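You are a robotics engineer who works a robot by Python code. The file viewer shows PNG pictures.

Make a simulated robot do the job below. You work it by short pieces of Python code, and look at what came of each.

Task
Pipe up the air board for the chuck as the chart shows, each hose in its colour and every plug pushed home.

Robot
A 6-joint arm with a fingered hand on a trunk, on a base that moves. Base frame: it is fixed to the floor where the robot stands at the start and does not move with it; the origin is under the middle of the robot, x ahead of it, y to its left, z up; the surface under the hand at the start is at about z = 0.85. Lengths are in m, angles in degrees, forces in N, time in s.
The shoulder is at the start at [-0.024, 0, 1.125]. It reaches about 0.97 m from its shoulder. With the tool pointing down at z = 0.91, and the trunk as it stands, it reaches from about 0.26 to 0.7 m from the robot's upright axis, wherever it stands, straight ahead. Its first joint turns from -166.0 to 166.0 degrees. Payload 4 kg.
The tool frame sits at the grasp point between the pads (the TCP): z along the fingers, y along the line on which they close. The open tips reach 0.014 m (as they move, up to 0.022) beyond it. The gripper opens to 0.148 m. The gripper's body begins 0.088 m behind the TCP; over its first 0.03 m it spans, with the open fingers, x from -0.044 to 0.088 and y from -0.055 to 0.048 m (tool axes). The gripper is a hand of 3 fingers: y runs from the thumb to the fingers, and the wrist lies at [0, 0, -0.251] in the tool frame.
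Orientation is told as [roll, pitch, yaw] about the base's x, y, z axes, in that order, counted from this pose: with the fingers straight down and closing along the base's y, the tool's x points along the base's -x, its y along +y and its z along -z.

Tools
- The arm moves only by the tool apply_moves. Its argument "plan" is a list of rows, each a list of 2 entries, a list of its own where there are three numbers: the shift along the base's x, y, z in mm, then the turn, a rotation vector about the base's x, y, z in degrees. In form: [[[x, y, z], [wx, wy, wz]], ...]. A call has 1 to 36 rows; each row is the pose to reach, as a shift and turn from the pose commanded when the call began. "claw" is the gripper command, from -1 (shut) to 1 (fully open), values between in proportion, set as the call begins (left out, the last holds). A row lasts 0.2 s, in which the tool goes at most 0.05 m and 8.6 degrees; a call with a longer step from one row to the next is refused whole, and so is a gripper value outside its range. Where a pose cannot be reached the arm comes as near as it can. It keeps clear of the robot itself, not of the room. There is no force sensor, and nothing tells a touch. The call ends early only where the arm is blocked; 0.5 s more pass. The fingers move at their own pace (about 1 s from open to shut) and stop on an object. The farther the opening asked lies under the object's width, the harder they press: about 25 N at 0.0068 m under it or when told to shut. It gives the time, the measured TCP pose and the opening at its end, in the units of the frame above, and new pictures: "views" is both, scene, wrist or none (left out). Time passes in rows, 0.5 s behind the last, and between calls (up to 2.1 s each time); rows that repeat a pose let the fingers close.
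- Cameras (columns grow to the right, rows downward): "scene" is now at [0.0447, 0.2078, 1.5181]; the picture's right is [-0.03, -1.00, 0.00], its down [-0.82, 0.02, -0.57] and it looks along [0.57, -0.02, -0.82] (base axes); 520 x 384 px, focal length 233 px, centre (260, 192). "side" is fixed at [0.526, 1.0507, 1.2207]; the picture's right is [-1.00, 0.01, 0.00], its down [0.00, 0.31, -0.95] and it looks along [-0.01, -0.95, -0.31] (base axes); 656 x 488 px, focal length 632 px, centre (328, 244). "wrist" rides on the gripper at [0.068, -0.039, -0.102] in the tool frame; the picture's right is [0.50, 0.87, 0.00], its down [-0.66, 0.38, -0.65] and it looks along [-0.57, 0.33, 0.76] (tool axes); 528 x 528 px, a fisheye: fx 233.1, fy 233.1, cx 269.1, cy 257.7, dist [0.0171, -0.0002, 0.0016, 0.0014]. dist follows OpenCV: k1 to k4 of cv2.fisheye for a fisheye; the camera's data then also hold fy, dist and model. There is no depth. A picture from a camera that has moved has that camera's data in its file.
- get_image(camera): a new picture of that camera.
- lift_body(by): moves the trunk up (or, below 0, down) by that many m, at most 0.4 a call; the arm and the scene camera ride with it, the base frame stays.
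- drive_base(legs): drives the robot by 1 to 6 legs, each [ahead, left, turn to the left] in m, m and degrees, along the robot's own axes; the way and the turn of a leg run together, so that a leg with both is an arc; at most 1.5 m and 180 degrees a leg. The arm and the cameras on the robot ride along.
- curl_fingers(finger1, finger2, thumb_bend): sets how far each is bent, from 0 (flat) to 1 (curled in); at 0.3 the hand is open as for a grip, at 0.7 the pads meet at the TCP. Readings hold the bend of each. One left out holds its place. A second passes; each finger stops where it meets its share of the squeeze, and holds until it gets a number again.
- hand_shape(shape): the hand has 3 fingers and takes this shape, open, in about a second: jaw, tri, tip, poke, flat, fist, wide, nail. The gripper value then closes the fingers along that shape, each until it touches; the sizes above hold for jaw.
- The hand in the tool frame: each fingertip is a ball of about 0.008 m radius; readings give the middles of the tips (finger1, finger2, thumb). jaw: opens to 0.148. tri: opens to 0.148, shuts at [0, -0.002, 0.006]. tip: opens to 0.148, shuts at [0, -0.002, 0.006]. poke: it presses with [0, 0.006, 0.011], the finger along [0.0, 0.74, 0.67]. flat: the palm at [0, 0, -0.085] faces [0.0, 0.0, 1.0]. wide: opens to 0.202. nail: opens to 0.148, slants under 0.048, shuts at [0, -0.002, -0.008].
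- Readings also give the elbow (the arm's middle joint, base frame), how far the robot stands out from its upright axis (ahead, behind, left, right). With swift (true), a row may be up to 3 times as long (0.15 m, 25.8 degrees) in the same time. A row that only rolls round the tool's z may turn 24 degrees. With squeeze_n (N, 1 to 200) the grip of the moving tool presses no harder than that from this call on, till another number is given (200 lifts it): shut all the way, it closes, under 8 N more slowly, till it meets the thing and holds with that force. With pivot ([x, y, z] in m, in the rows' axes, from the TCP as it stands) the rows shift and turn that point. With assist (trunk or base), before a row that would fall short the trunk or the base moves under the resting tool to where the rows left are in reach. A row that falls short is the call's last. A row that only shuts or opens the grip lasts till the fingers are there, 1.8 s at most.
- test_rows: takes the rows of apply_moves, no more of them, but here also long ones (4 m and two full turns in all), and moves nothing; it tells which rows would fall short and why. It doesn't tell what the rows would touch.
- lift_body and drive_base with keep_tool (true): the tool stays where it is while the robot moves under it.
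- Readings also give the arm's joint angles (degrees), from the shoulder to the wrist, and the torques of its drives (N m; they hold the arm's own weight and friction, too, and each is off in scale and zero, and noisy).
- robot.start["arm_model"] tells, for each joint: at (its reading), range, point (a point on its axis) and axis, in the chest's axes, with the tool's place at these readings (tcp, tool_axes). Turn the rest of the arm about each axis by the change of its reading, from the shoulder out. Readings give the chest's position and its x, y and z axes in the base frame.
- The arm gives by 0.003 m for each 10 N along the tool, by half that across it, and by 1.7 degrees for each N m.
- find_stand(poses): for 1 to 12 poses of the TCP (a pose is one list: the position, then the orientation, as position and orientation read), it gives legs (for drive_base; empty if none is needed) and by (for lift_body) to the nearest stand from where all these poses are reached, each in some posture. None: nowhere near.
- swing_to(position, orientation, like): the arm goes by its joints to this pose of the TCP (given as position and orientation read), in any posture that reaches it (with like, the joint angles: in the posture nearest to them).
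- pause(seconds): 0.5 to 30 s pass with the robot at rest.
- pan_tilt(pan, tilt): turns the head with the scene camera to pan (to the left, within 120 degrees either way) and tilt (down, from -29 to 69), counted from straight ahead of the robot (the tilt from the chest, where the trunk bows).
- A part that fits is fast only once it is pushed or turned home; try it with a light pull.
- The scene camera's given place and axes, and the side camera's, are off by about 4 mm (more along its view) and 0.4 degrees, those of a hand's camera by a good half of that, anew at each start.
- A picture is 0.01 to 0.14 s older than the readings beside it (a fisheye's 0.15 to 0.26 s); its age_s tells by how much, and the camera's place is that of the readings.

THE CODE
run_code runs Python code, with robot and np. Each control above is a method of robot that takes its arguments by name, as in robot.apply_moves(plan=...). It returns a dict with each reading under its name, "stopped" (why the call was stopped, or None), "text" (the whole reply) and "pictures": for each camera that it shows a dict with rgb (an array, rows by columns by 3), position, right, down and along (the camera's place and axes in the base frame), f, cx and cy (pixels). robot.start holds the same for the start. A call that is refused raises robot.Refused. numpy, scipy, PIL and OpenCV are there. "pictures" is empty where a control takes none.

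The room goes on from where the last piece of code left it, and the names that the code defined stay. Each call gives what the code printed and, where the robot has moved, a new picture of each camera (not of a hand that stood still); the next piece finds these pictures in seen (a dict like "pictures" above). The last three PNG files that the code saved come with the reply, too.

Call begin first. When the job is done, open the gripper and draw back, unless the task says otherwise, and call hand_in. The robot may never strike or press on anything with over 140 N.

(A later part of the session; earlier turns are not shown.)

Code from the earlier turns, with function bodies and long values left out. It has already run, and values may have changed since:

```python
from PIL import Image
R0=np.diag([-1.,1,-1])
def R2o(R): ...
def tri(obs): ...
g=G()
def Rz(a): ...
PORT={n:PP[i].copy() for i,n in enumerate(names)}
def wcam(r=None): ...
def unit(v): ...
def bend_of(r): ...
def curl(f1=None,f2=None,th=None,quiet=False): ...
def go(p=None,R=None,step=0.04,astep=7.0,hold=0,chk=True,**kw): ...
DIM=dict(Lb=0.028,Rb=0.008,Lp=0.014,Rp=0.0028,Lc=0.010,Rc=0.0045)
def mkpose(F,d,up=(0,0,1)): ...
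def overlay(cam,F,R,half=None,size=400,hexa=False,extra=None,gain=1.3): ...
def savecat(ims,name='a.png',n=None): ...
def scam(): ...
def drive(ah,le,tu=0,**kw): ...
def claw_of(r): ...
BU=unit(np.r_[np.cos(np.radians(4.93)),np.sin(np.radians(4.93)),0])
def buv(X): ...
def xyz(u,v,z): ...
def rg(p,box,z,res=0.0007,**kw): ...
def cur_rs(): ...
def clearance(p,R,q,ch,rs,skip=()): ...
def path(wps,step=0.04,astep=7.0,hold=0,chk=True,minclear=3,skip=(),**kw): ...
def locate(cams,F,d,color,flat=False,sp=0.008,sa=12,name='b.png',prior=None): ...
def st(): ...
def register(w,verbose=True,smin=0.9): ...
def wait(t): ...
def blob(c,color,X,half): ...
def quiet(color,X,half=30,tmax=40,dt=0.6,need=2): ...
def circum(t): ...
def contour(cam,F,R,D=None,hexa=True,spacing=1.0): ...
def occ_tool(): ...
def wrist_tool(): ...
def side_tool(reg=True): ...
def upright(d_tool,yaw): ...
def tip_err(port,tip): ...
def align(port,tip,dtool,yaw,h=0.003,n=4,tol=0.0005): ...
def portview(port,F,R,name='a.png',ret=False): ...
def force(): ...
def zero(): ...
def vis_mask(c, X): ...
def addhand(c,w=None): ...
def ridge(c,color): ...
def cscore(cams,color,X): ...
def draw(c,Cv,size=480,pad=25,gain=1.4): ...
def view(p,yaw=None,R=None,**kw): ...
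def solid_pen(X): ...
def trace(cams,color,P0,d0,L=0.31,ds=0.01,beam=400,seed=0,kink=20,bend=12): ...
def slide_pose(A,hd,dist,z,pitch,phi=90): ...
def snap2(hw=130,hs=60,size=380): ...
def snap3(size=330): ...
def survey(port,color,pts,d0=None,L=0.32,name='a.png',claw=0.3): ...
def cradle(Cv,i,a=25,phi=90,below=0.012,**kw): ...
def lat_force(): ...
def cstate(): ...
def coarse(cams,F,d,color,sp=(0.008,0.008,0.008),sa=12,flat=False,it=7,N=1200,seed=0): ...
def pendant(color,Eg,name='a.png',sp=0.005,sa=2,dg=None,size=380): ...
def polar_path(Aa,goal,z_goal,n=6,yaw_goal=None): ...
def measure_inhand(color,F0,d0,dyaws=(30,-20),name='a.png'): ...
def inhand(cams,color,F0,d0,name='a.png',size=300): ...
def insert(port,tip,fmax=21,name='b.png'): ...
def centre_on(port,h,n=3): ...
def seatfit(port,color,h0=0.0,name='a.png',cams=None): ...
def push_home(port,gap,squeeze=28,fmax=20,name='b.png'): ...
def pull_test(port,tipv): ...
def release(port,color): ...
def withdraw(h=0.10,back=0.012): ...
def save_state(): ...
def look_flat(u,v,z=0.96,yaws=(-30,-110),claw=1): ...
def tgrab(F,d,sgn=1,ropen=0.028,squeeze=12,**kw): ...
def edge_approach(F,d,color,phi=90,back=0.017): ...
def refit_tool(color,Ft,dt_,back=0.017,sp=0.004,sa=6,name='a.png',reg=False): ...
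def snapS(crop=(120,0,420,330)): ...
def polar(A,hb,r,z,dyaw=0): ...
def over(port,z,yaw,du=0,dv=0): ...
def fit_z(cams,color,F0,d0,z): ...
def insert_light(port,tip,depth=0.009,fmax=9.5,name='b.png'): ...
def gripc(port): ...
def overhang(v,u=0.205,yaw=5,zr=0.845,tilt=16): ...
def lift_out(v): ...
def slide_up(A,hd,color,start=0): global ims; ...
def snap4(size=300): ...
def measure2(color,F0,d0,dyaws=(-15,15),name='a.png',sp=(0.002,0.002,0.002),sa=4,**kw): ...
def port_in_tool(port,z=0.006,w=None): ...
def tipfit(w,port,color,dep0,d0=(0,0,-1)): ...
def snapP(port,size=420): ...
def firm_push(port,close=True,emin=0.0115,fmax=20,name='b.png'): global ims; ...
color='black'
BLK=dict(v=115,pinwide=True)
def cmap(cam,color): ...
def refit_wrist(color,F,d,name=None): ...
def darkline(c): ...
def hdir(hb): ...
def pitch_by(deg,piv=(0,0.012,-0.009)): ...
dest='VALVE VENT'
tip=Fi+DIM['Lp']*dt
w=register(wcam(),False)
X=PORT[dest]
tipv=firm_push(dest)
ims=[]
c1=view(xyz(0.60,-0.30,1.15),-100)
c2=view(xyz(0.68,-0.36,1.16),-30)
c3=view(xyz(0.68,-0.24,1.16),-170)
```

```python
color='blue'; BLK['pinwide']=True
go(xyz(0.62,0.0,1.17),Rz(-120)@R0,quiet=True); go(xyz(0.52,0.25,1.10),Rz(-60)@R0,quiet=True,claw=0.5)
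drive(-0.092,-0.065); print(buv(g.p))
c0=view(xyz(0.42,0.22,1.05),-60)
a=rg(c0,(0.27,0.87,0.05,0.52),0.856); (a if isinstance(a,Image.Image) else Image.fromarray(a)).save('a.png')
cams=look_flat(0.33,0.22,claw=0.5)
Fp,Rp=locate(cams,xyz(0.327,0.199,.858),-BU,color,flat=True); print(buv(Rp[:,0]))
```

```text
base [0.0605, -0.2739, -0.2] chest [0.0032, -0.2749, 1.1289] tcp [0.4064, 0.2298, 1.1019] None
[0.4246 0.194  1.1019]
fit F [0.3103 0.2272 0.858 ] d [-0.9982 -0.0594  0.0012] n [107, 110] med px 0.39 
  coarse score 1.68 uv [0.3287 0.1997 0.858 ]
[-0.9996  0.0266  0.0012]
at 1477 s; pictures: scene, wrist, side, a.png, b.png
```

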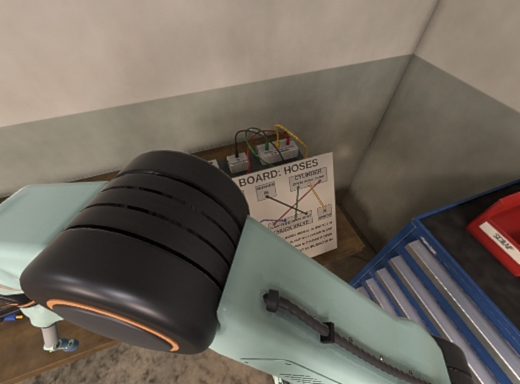

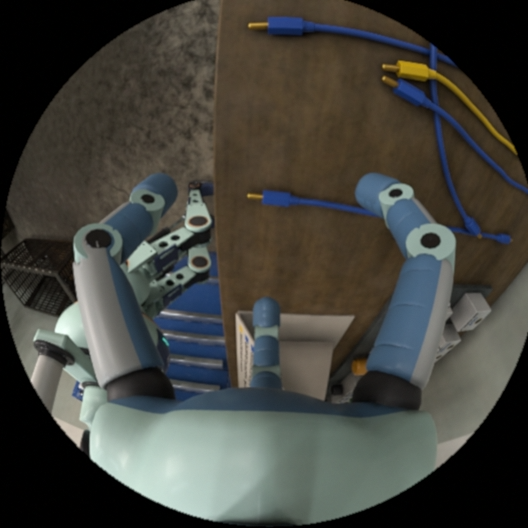

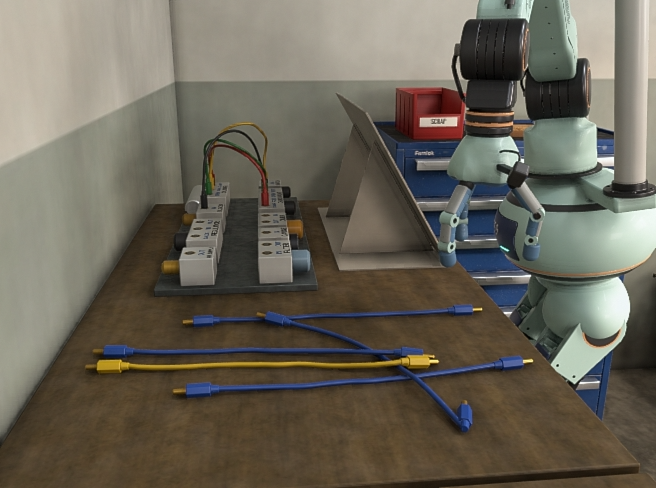

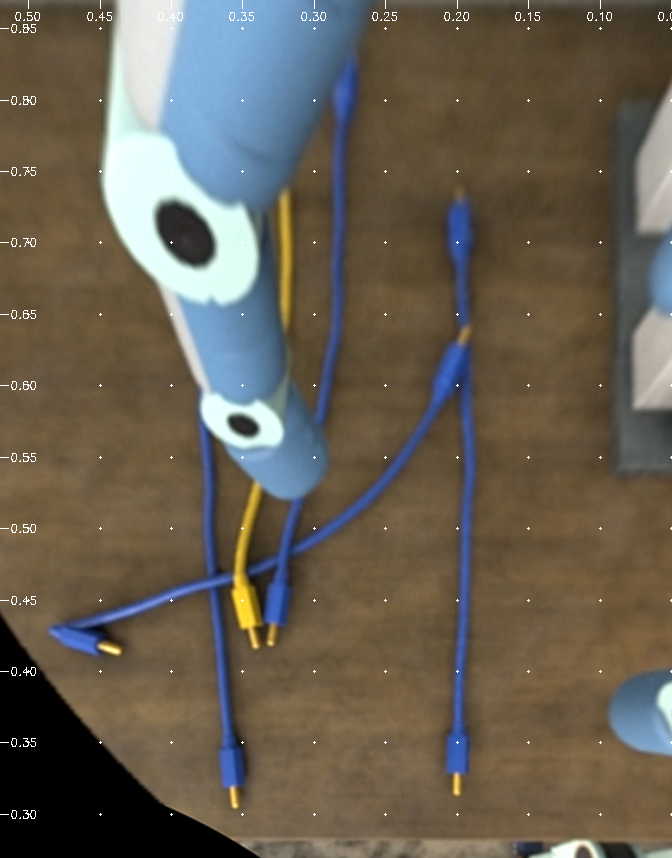

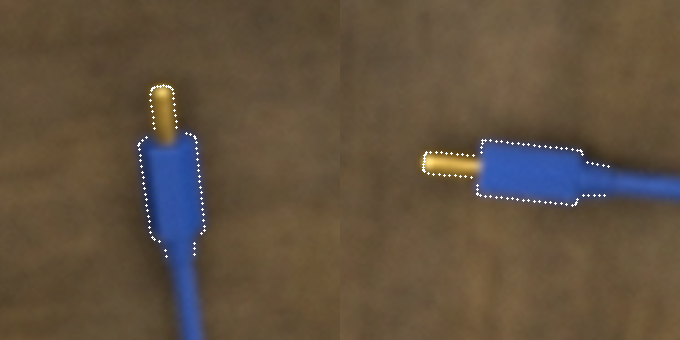

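```python
go(hold=2,claw=claw_of(0.026),quiet=True,chk=False)
tgrab(Fp,Rp[:,0],ropen=0.026)
vv=0.185
cams=overhang(vv,u=0.206)
Fe,Re=locate(cams,xyz(.199,vv,.82),-BU*.88+[0,0,-.47],color,sp=.014,sa=15); print(buv(Re[:,0]),np.degrees(np.arcsin(-Re[2,0])))
```

```text
tips(tool) [[9.2, 7.3, 2.5], [-10.3, 7.9, 3.8], [-0.3, -13.4, 5.2]] open 0.017 tq [-2.15, -21.29, 0.3, -4.53, 0.15, 0.27, 0.0]
tips(tool) [[8.0, 8.0, 2.7], [-9.6, 8.0, 3.5], [-0.3, -13.4, 5.2]] open 0.016 tq [-2.33, -22.58, 0.28, -5.83, 0.17, 0.17, 0.0]
tips(tool) [[8.0, 8.0, 2.7], [-9.6, 8.0, 3.5], [-0.3, -13.4, 5.2]] open 0.0159 tq [-2.01, -19.29, 0.43, -4.41, 0.19, -0.01, -0.01]
fit F [0.183  0.2269 0.8184] d [-0.8597  0.1355 -0.4925] n [111, 122, 70] med px 0.36 
  coarse score 1.49 uv [0.2019 0.2103 0.8184]
[-0.8449  0.2089 -0.4925] 29.50415569071487
at 1499 s; pictures: scene, wrist, side, b.png
```

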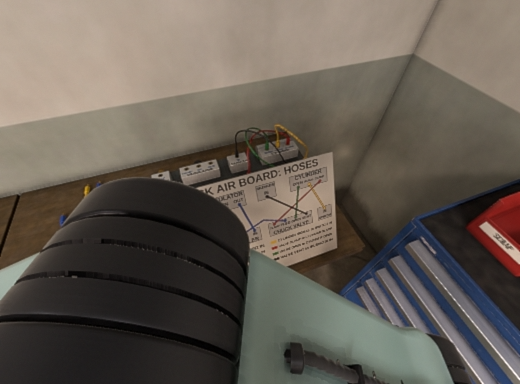

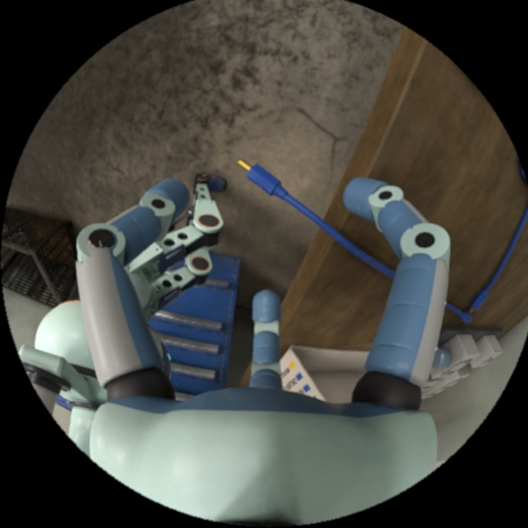

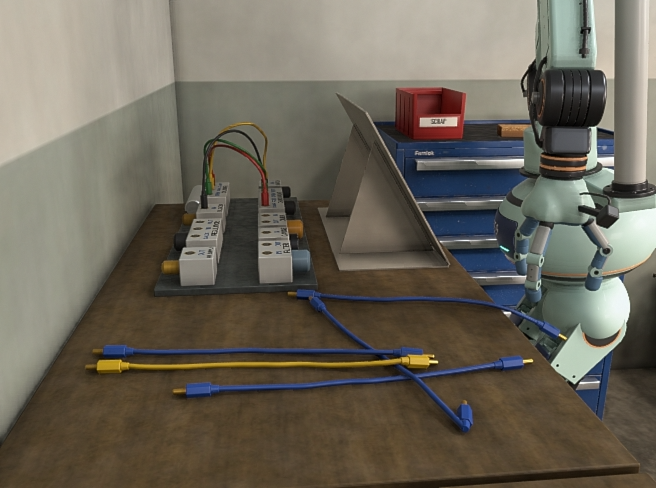

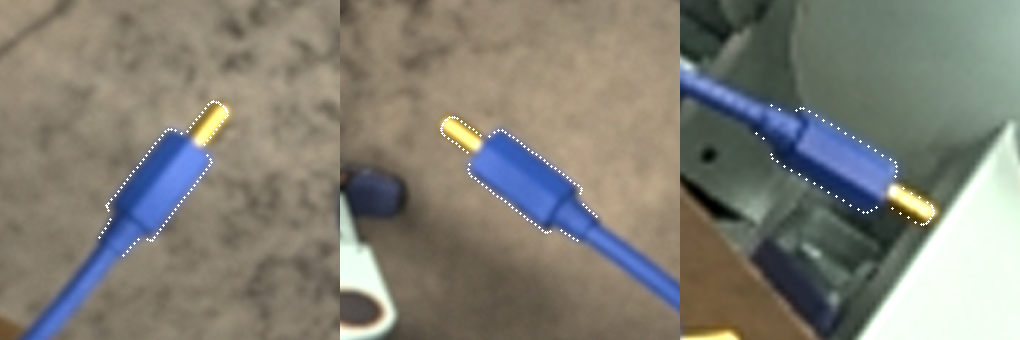

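```python
e,F2,R2=edge_approach(Fe,Re[:,0],color)
print(R2[:,0],F2)
```

```text
a 31 (1.4, 'table', 'f1')
fit F [-0.0029 -0.0091  0.0218] d [-0.0243 -0.534   0.8452] n [116, 42] med px 0.3 
  coarse score 1.21 uv [-0.0036 -0.0089  0.0218]
grip point off by [-2.5 -0.1  1.4] by readings [-1.7 -0.5  0.4]
[-0.0243 -0.534   0.8452] [-0.0029 -0.0091  0.0218]
at 1504 s; pictures: scene, wrist, side, a.png
```

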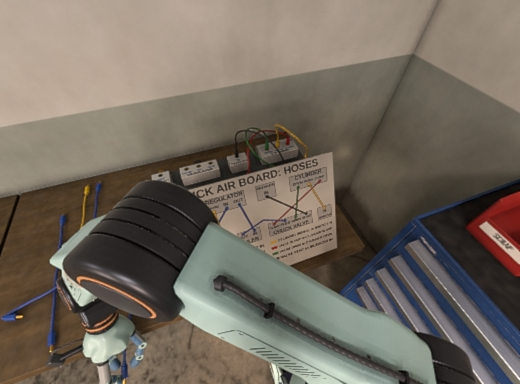

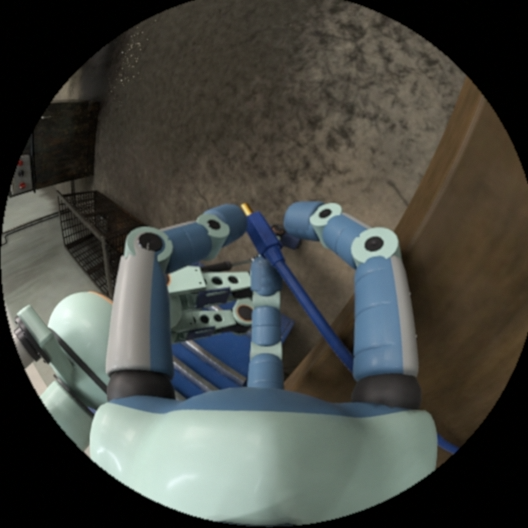

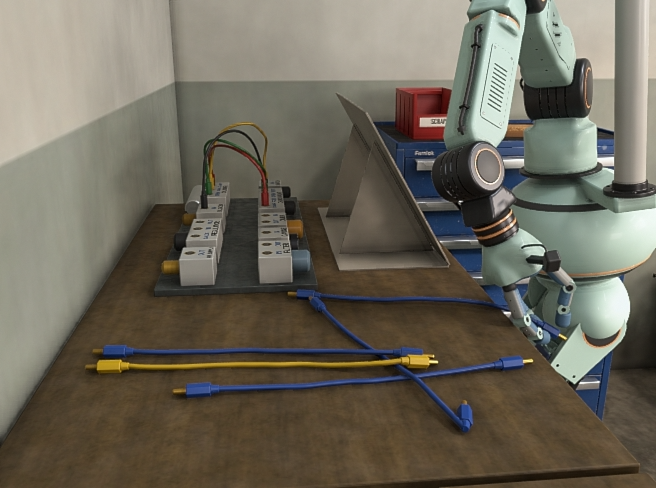

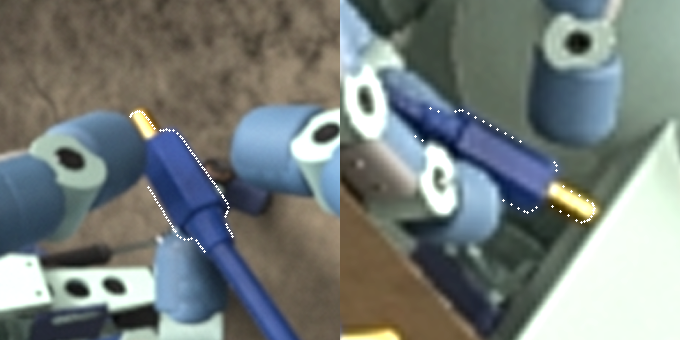

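```python
def close_and_lift(e,v,base=(0.15,-0.21)):
    global ims
    go(g.p+g.R@np.array(e),hold=3,quiet=True,minclear=-1.5); ims=[]; snap3()
    go(hold=5,claw=-1,squeeze_n=25,chk=False,quiet=True); cstate(); snap3()
    savecat(ims,'b.png')
    t=np.array(g.last['fingertips']); c=circum(t); Rr=np.linalg.norm(t[0,:2]-c)
    if not(np.linalg.norm(c)<0.0035 and Rr>0.0102): print('grip doubtful'); return None,None
    lift_out(v)
    b=np.array(g.last['robot x, y, heading'][:2]); d=np.array(base)-b; dv=buv(np.r_[d,0])
    go(xyz(0.42,min(v,0.26-dv[1]),1.19),Rz(-60)@R0,step=0.015,astep=3,quiet=True); cstate()
    drive(d[0],d[1]); wait(1); print(buv(g.p))
    return measure_inhand(color,np.array([0.0005,-0.001,0.021]),unit([0,-0.15,1.]),dyaws=(25,-25))
Fi,Ri=close_and_lift([-0.0022,-0.0003,0.001],0.19)
```

```text
tips [[8.7, 4.7, 4.5], [-11.4, 5.8, 3.9], [-0.7, -10.7, 3.9]] centre [-1.6  0.4] R 11.2 angles [ 23. 151. -85.]
tips [[8.7, 5.7, 5.6], [-11.0, 7.3, 5.5], [-0.7, -10.7, 3.9]] centre [-1.6  0.7] R 11.5 angles [ 26. 145. -85.]
tips [[8.2, 5.2, 4.9], [-11.0, 7.3, 5.5], [-0.7, -10.7, 3.9]] centre [-2.   0.5] R 11.3 angles [ 25. 143. -83.]
tips [[9.2, 5.9, 5.0], [-10.6, 6.6, 3.7], [-0.7, -10.7, 3.9]] centre [-0.9  0.7] R 11.4 angles [ 27. 149. -89.]
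base [0.1496, -0.2089, 0.2] chest [0.0967, -0.21, 1.1288] tcp [0.4964, 0.2917, 1.1886] None
[0.5196 0.248  1.1886]
fit F [-0.0017 -0.0018  0.0221] d [-0.0419 -0.0939  0.9947] n [29, 43, 51, 35, 48, 28] med px 0.33 
in hand F [-1.7 -1.8 22.1] tip [-2.3 -3.1 36.6] tilt xy [-2.4 -5.4] centre [-0.8 -0.8  4.6]
at 1530 s; pictures: scene, wrist, side, b.png, a.png
```

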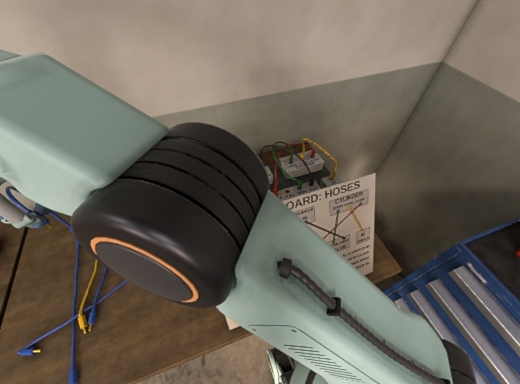

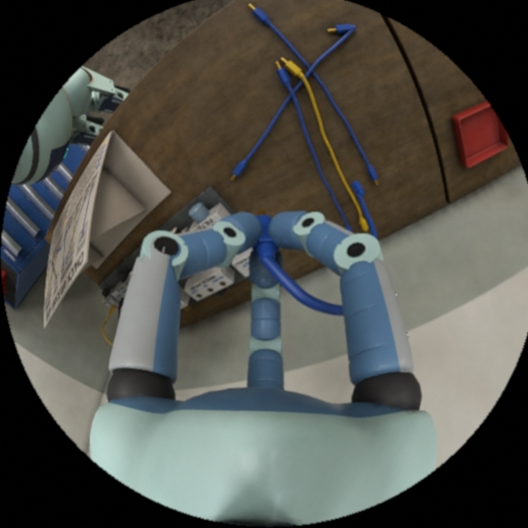

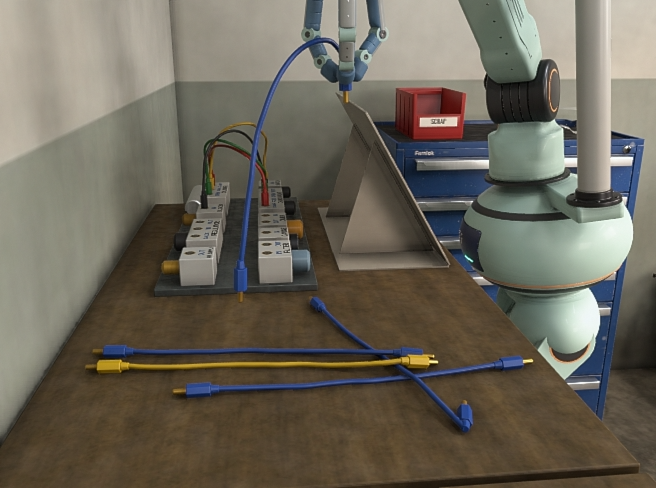

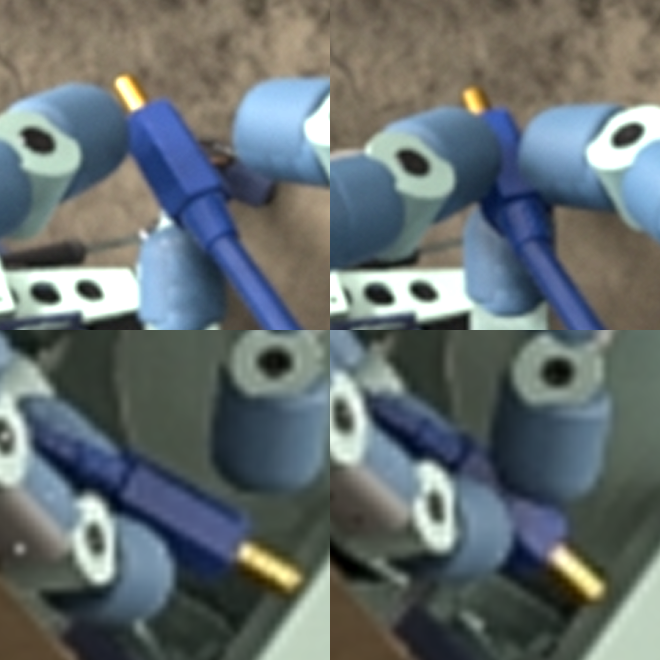

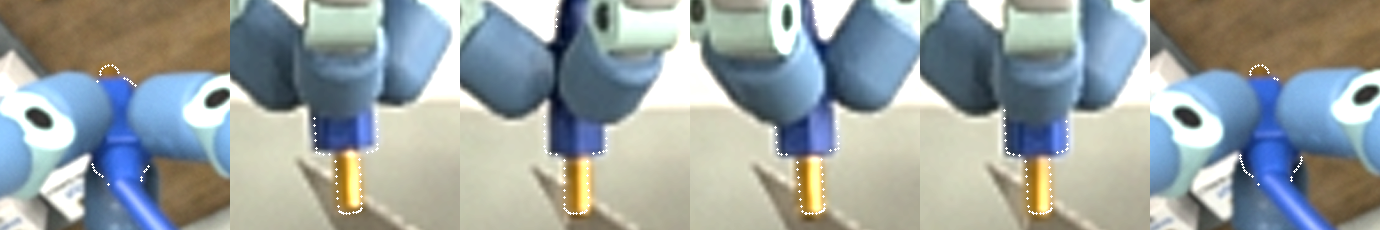

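```python
wait(2); w=wcam(); s=scam()
X,r_=tri([(w,358,186),(s,241,277)]); d=X-g.p; off=np.degrees(np.arctan2(d[1],d[0]))-(R2o(g.R)[2]+90); print(r_,buv(d),'heading rel. tool +y: %.0f'%off)
tip=Fi+DIM['Lp']*Ri[:,0]; dt=Ri[:,0].copy(); ims=[]
yw=78+4.93-90-off; print(yw)
path([(xyz(0.61,0.08,1.19),Rz(yw-10)@R0),(xyz(0.63,-0.05,1.19),Rz(yw)@R0),(xyz(0.632,-0.165,1.19),Rz(yw)@R0)],step=0.012,astep=3,quiet=True,hold=3); cstate(); wait(3); snapS()
savecat(ims,'a.png')
```

```text
[array([0.3127, 0.8555]), array([1.1131, 0.595 ])] [ 0.1252  0.0812 -0.2211] heading rel. tool +y: 8
-14.675981597394582
tips [[9.3, 4.5, 5.4], [-9.5, 7.0, 3.9], [-0.1, -11.0, 3.7]] centre [-0.9  0.1] R 11.1 angles [ 24. 141. -86.]
at 1546 s; pictures: scene, wrist, side, a.png
```

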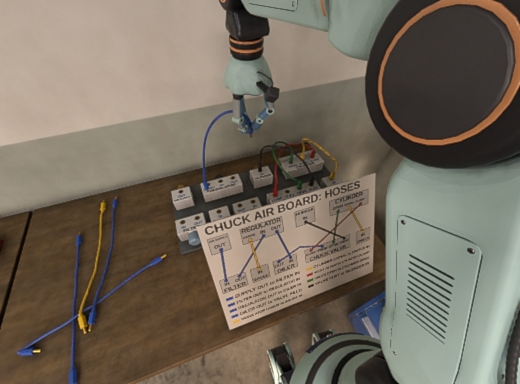

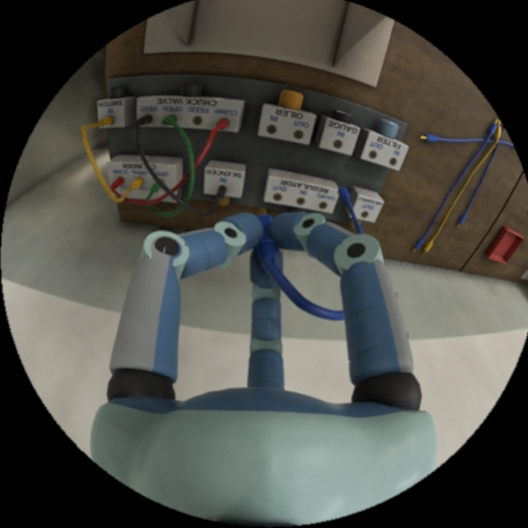

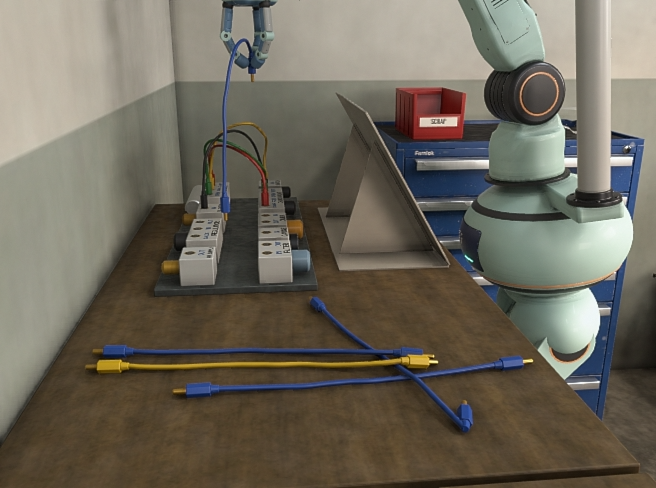

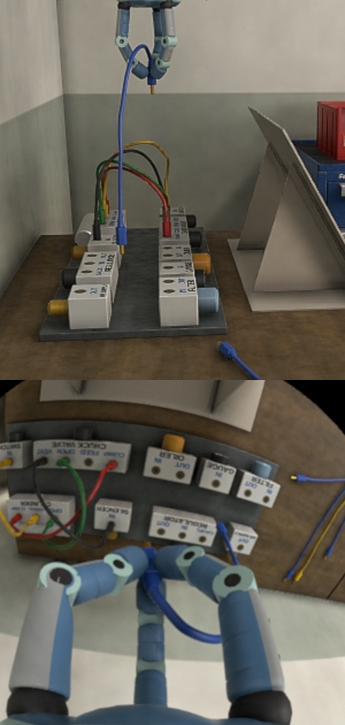

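```python
ims=[]; port='VALVE FEED'
go(xyz(0.614,-0.165,1.19),None,step=0.003,quiet=True,hold=4); 
go(xyz(0.614,-0.165,1.105),None,step=0.01,quiet=True,hold=1); snapS()
go(xyz(0.585,-0.20,1.06),Rz(-22)@R0,step=0.008,astep=3,quiet=True,hold=1); snapS()
go(xyz(0.566,-0.27,1.02),Rz(-28)@R0,step=0.008,astep=3,quiet=True,hold=1); snapS()
go(xyz(0.568,-0.28,0.965),None,step=0.006,quiet=True,hold=1); snapS(); cstate()
savecat(ims,'b.png')
Fi2,Ri2=measure_inhand(color,Fi,dt,dyaws=(-18,12))
```

```text
[(1.0, 'chart', 'cam', 9), (37.8, 'plug VALVE CLAMP', 'f2', 9), (41.1, 'plug VALVE OPEN', 'f2', 9)]
Traceback (most recent call last):
  File "code196", line 6, in <module>
    go(xyz(0.568,-0.28,0.965),None,step=0.006,quiet=True,hold=1); snapS(); cstate()
    ~~^^^^^^^^^^^^^^^^^^^^^^^^^^^^^^^^^^^^^^^^^^^^^^^^^^^^^^^^^^
  File "code19", line 9, in go
    return path([(p,R)],step,astep,hold,chk,**kw)
  File "code25", line 59, in path
    if pv['clear'][0][0]<minclear: print(pv['clear']); raise RuntimeError('too close')
                                                       ^^^^^^^^^^^^^^^^^^^^^^^^^^^^^^^
RuntimeError: too close
at 1558 s; pictures: scene, wrist, side
```

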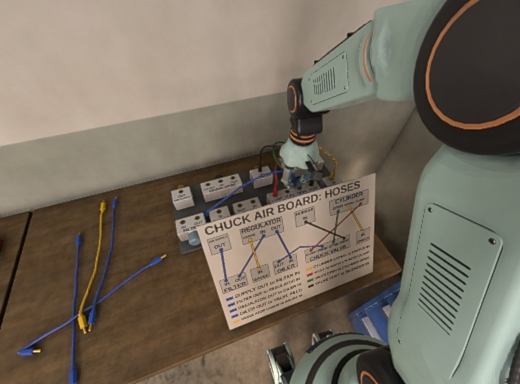

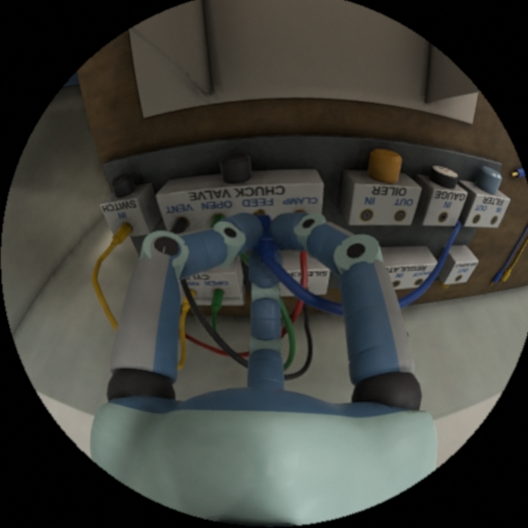

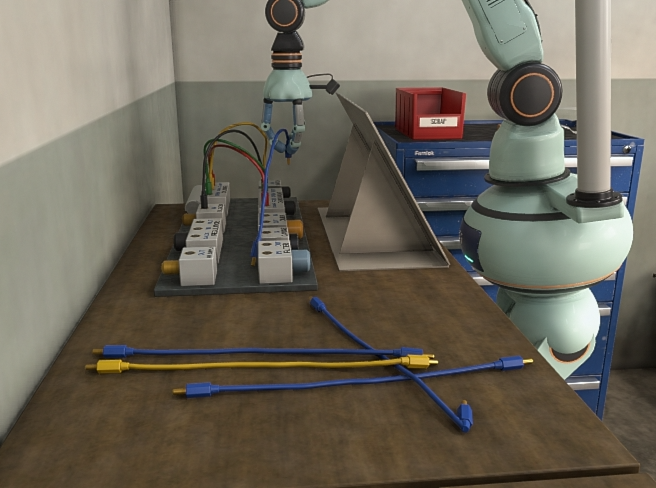

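```python
ims=[]
go(xyz(0.582,-0.275,1.015),None,step=0.005,quiet=True)
print(clearance(xyz(0.586,-0.28,0.967),g.R,None,None,cur_rs())[:2])
go(xyz(0.586,-0.28,0.967),None,step=0.005,quiet=True,hold=1); snapS(); cstate()
savecat(ims,'b.png')
Fi2,Ri2=measure_inhand(color,Fi,dt,dyaws=(-18,12))
```

```text
[(19.1, 'chart', 'cam'), (31.6, 'plug VALVE CLAMP', 'f2')]
tips [[8.9, 4.4, 4.3], [-10.6, 5.5, 4.2], [-0.1, -11.0, 3.7]] centre [-1.1 -0.1] R 11.0 angles [ 24. 150. -85.]
fit F [-0.0021 -0.0027  0.0226] d [-0.0477 -0.0564  0.9973] n [11, 26, 21, 31, 30, 10] med px 0.27 
in hand F [-2.1 -2.7 22.6] tip [-2.8 -3.5 37.2] tilt xy [-2.7 -3.2] centre [-1.1 -0.1  4.1]
at 1569 s; pictures: scene, wrist, side, b.png, a.png
```

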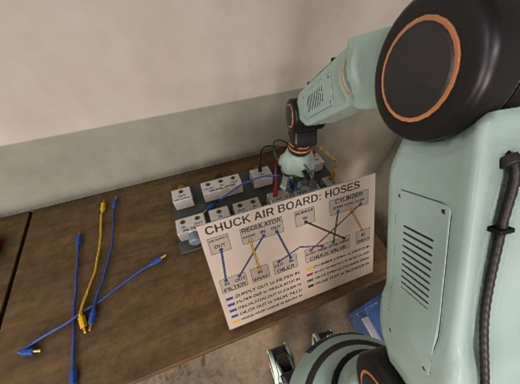

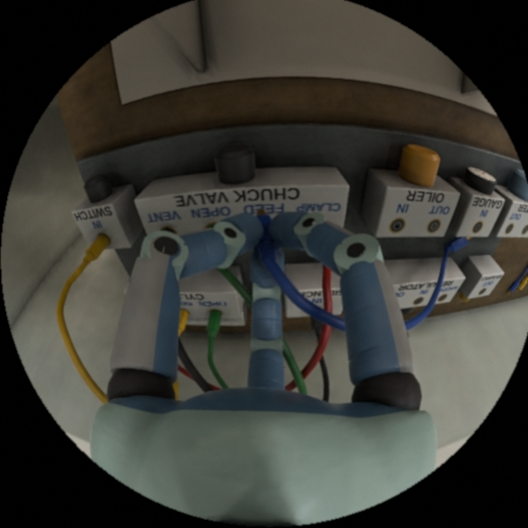

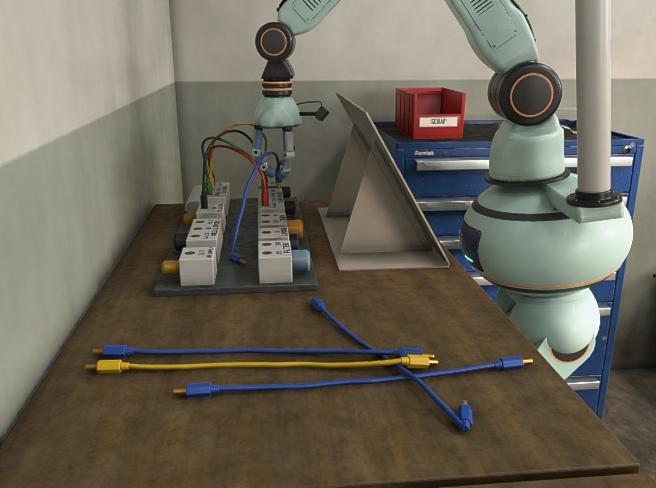

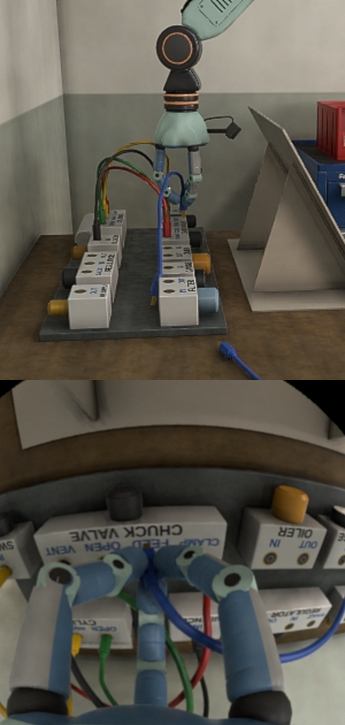

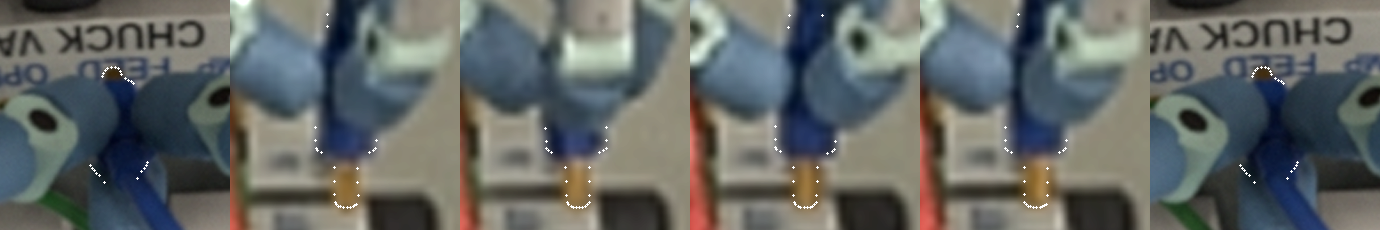

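```python
Fi,Ri=Fi2,Ri2; dt=Ri[:,0].copy(); tip=Fi+DIM['Lp']*dt; Pd=PORT[port]
R=upright(dt,-28); go(Pd+xyz(-0.028,0,0.012)-R@tip,R,step=0.004,astep=2,quiet=True,hold=1,minclear=0); zero()
go(Pd+xyz(0,0,0.010)-R@tip,R,step=0.003,quiet=True,hold=1,minclear=-2); cstate()
align(port,tip,dt,-28); print(g.nreg,g.regnames)
portview(port,Fi,Ri,name='b.png')
```

```text
tips [[8.9, 4.4, 4.3], [-10.6, 5.5, 4.2], [-0.1, -11.0, 3.7]] centre [-1.1 -0.1] R 11.0 angles [ 24. 150. -85.]
tip err uvz [-0.5  0.6  2.2]
tip err uvz [-0.5 -0.6  2.1]
tip err uvz [ 0.5 -0.   2.9]
4 ['REG IN', 'GAUGE IN', 'OILER OUT', 'OILER IN']
at 1575 s; pictures: scene, wrist, side, b.png
```

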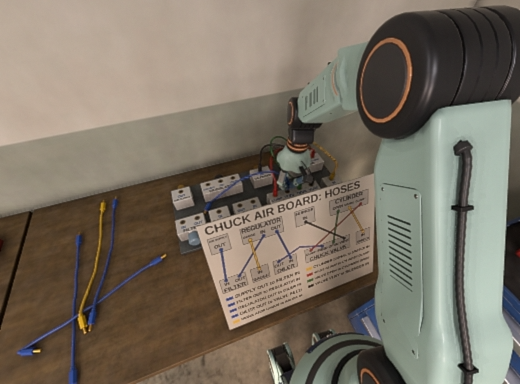

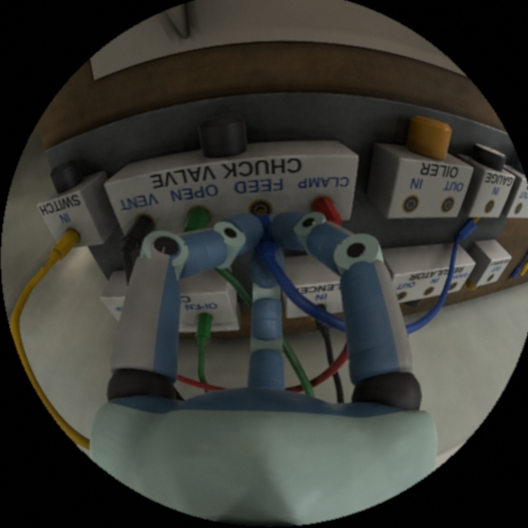

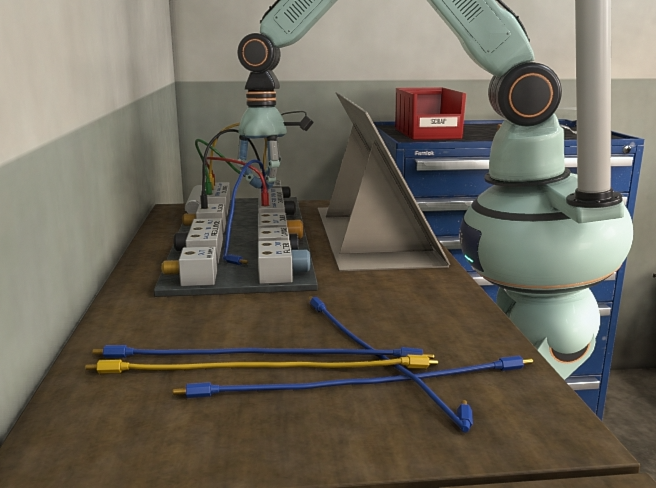

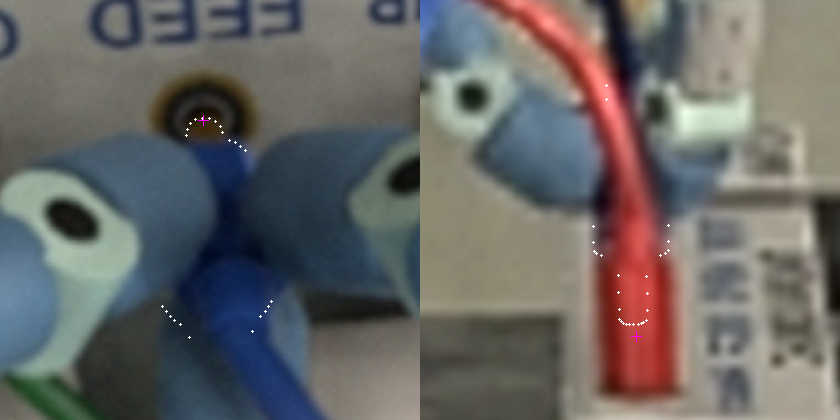

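```python
ok=insert(port,tip)
if ok and force()>18:
    pull_test(port,tip); gap=release(port,color)
    go(g.p+[0,0,0.03],step=0.006,quiet=True,chk=False)
    go(g.p+xyz(-0.010,-0.004,0.04),step=0.008,quiet=True,chk=False)
    go(g.p+xyz(0.0,0,0.10),step=0.015,quiet=True,chk=False); save_state()
```

```text
-0.3/1N(0.7,0.3) 1.6/2N(0.2,0.9) 3.0/5N(-1.1,0.4) 4.7/6N(-0.3,0.8) 4.6/5N(-1.0,-0.6) 7.0/8N(-0.8,-0.6) 7.3/11N(-0.8,-0.8) 8.9/12N(-0.4,-0.8) 10.1/16N(-0.1,-0.6) 12.9/14N(0.3,-0.7) 14.4/15N(0.7,-0.0) 15.1/18N(0.3,-0.4) 16.3/24N(0.6,0.1)
seated? True
tips [[9.6, 5.2, 5.5], [-10.6, 5.5, 4.2], [-0.1, -11.0, 3.7]] centre [-0.6  0.3] R 11.3 angles [ 26. 153. -88.]
pull and re-press 15.8/15N 14.7/7N 14.3/2N 14.1/-2N 13.9/-4N 13.5/-7N 13.7/-1N 13.9/3N 14.7/8N 14.5/15N
VALVE FEED gap -2.6 mm tilt [ 6.4 -0.7]
at 1595 s; pictures: scene, wrist, side, b.png, a.png
```

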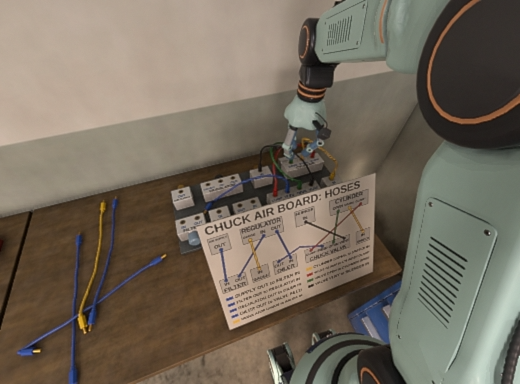

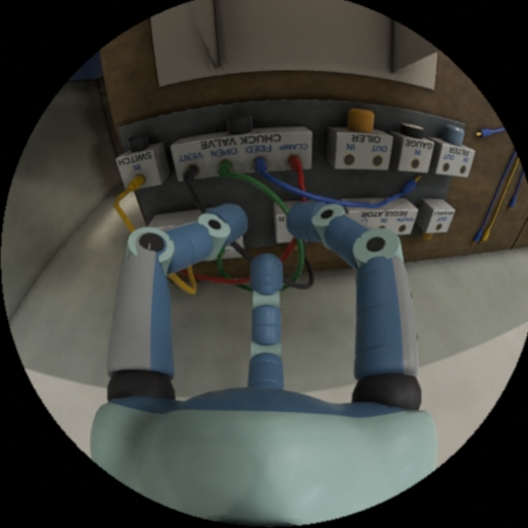

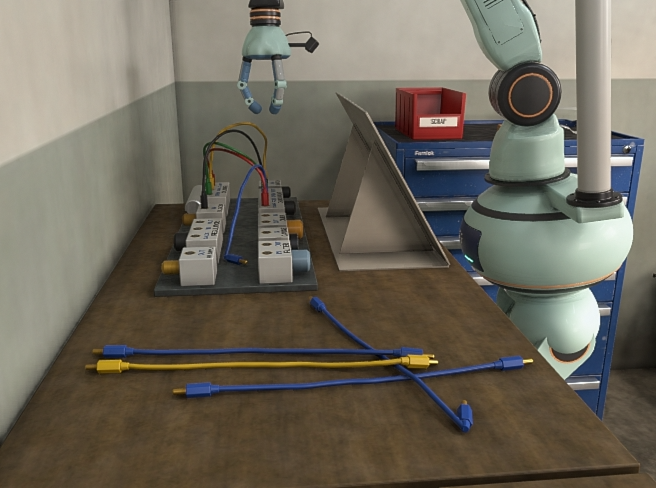

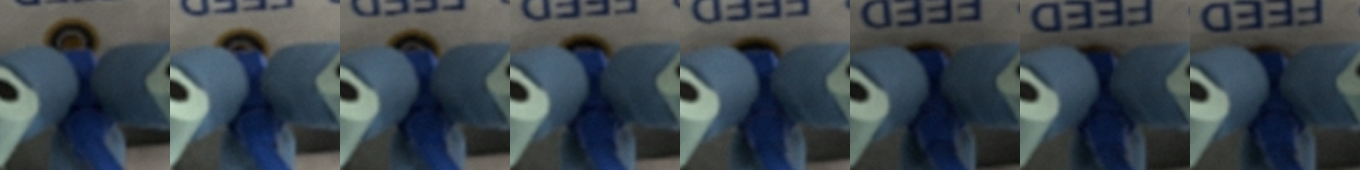

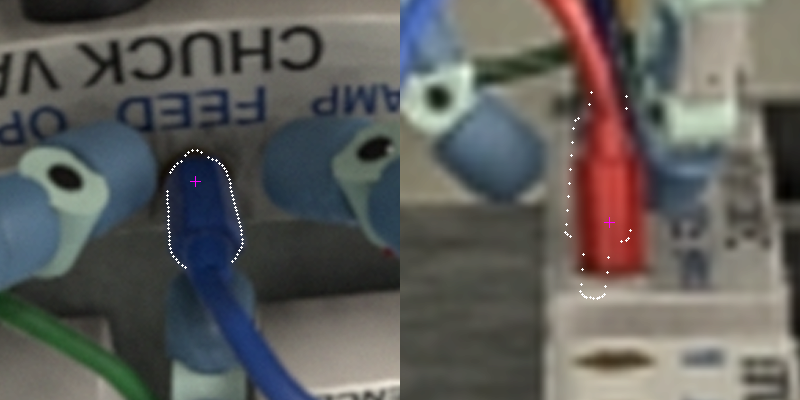

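```python
anchor='VALVE FEED'; va=buv(PORT[anchor])[1]
go(xyz(0.63,va+0.12,1.10),Rz(-40)@R0,quiet=True,claw=0.3,hold=2); cx=addhand(register(wcam(),False))
Cv,cams=survey(anchor,color,[(.66,va+.21,1.05,-150),(.68,va+.17,1.06,-205),(.66,va+.14,1.08,-205)],[0,.3,.95],name=None)
cams=[cx]+cams
Cv=trace(cams,color,PORT[anchor]+[0,0,.034],[0,.3,.95],L=0.32); print((buv(Cv)[::3]*1000).round(0).tolist())
savecat([draw(c,Cv,280,gain=1.6) for c in cams],'a.png')
```

```text
[[616.0, -283.0, 941.0], [622.0, -258.0, 955.0], [630.0, -233.0, 970.0], [637.0, -207.0, 984.0], [647.0, -180.0, 983.0], [655.0, -154.0, 971.0], [663.0, -130.0, 954.0], [668.0, -107.0, 936.0], [674.0, -85.0, 916.0], [680.0, -62.0, 897.0], [683.0, -39.0, 879.0]]
[[616.0, -283.0, 941.0], [624.0, -261.0, 959.0], [635.0, -238.0, 973.0], [639.0, -210.0, 984.0], [645.0, -181.0, 982.0], [654.0, -156.0, 970.0], [662.0, -132.0, 953.0], [667.0, -108.0, 936.0], [673.0, -87.0, 916.0], [678.0, -65.0, 896.0], [683.0, -42.0, 878.0]]
at 1603 s; pictures: scene, wrist, side, a.png
```

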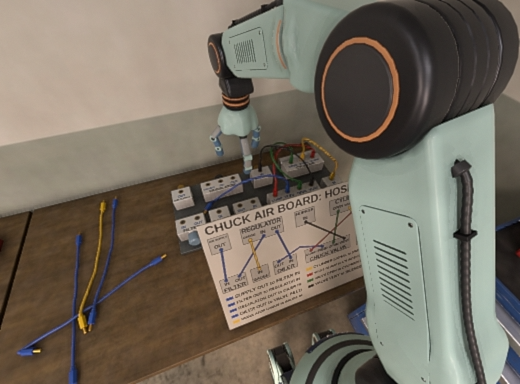

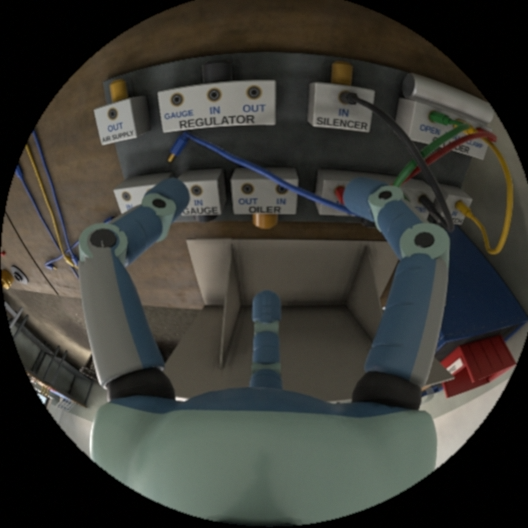

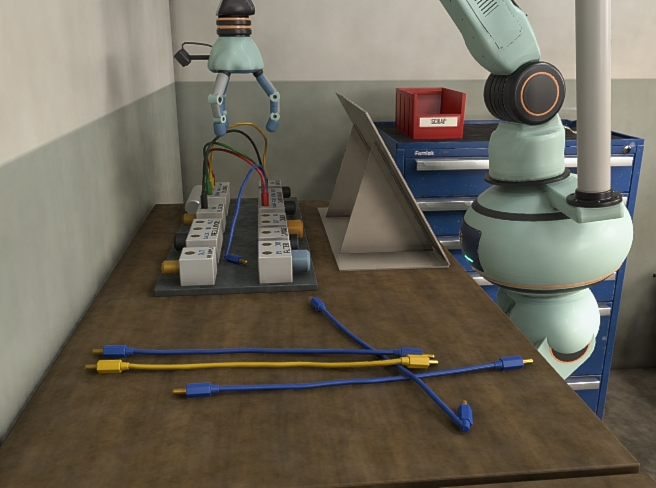

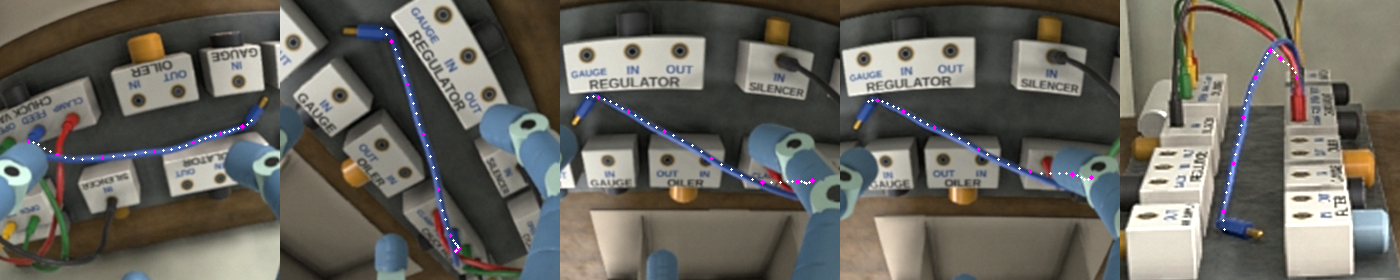

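```python
ims=[]
A=PORT[anchor]+[0,0,.034]
cradle(Cv,17,a=24); snap2(size=300); print(R2o(g.R),buv(g.p))
for (d_,z_,p_,hb) in [(.18,.962,54,76),(.22,.975,48,78)]:
    go(*slide_pose(A,hdir(hb),d_,z_,p_),step=.006,astep=3,quiet=True); print(d_,'lat %.1f'%lat_force()); snap2(size=300)
hd=hdir(79)
savecat(ims,'a.png')
```

```text
cradle at [ 0.6599 -0.1399  0.9592] [ 0.2517  0.7928 -0.5551]
[-32.2805   0.     167.3171] [ 0.6569 -0.1493  0.9543]
0.18 lat -0.5
0.22 lat -2.0
at 1614 s; pictures: scene, wrist, side, a.png
```

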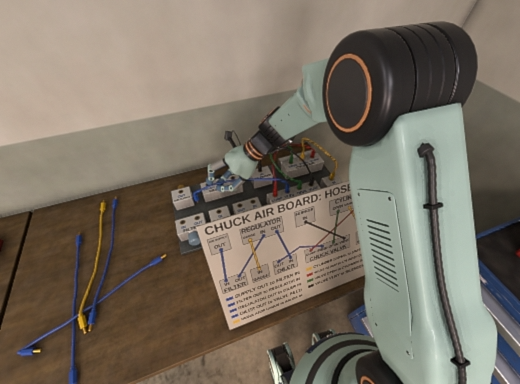

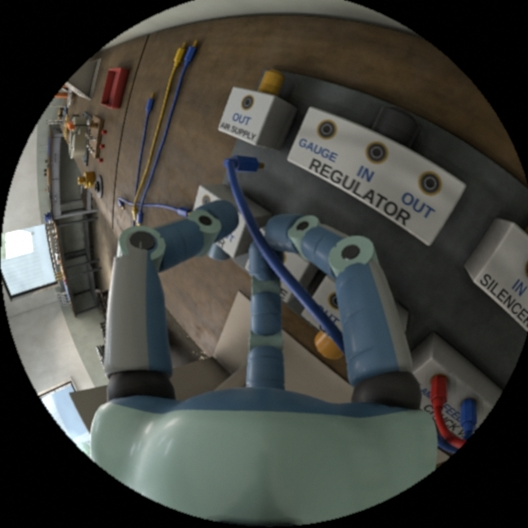

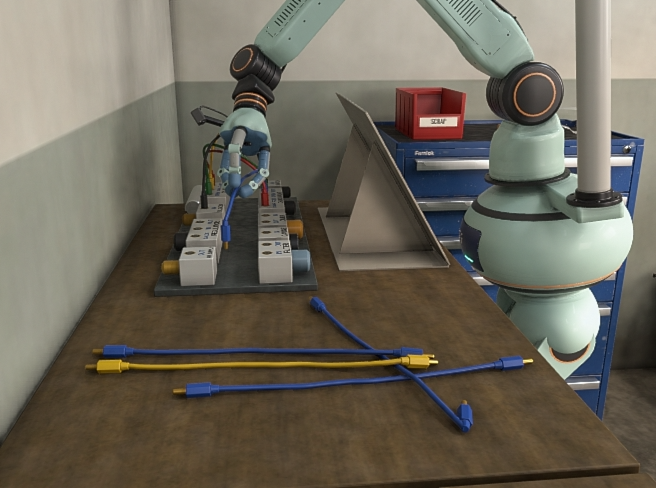

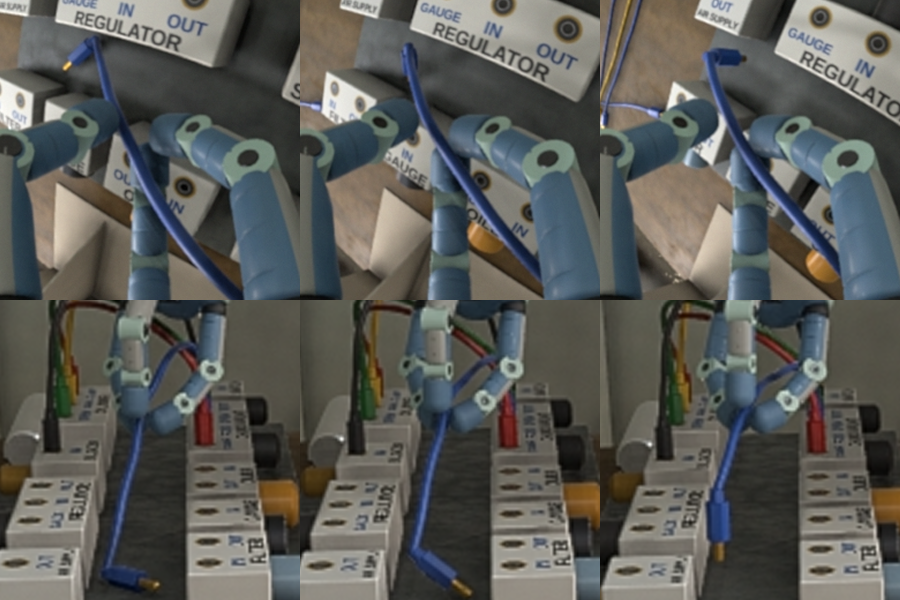

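```python
def slide_up(A,hd,color,dd=0.0):
    global ims; ims=[]
    for (d_,z_,p_) in [(.255,.985,48),(.266,1.01,60)]:
        go(*slide_pose(A,hd,d_+dd,z_,p_),step=.006,astep=3,quiet=True); f=lat_force(); print('lat %.1f'%f)
        if abs(f)>6: snap4(); savecat(ims,'b.png'); raise RuntimeError('force')
    snap4(); curl(None,None,bend_of(.036),quiet=True)
    go(*slide_pose(A,hd,.257+dd,1.05,78),step=.006,astep=3,quiet=True); print('lat %.1f'%lat_force()); snap4()
    go(*slide_pose(A,hd,.245+dd,1.09,89.9),step=.006,astep=3,quiet=True,hold=3); print('lat %.1f'%lat_force()); wait(3); snap4()
    savecat(ims,'b.png'); cstate()
    return pendant(color,[0.001,-.018,-.012],sp=0.004,sa=1)
hd=hdir(83)
E,F,R=slide_up(A,hd,color,dd=-0.001)
```

```text
lat -1.4
lat -3.3
lat -2.8
lat -4.7
tips [[6.9, 5.3, 6.1], [-7.5, 5.3, 6.0], [0.5, -38.4, 6.0]] centre [ -0.3 -16. ] R 22.5 angles [ 71. 109. -88.]
hose end [ -1.3 -32.1  -6.5] F [ -1.2 -32.   27.8] tilt [0.2 0.2] score 0.52
at 1626 s; pictures: scene, wrist, side, b.png, a.png
```

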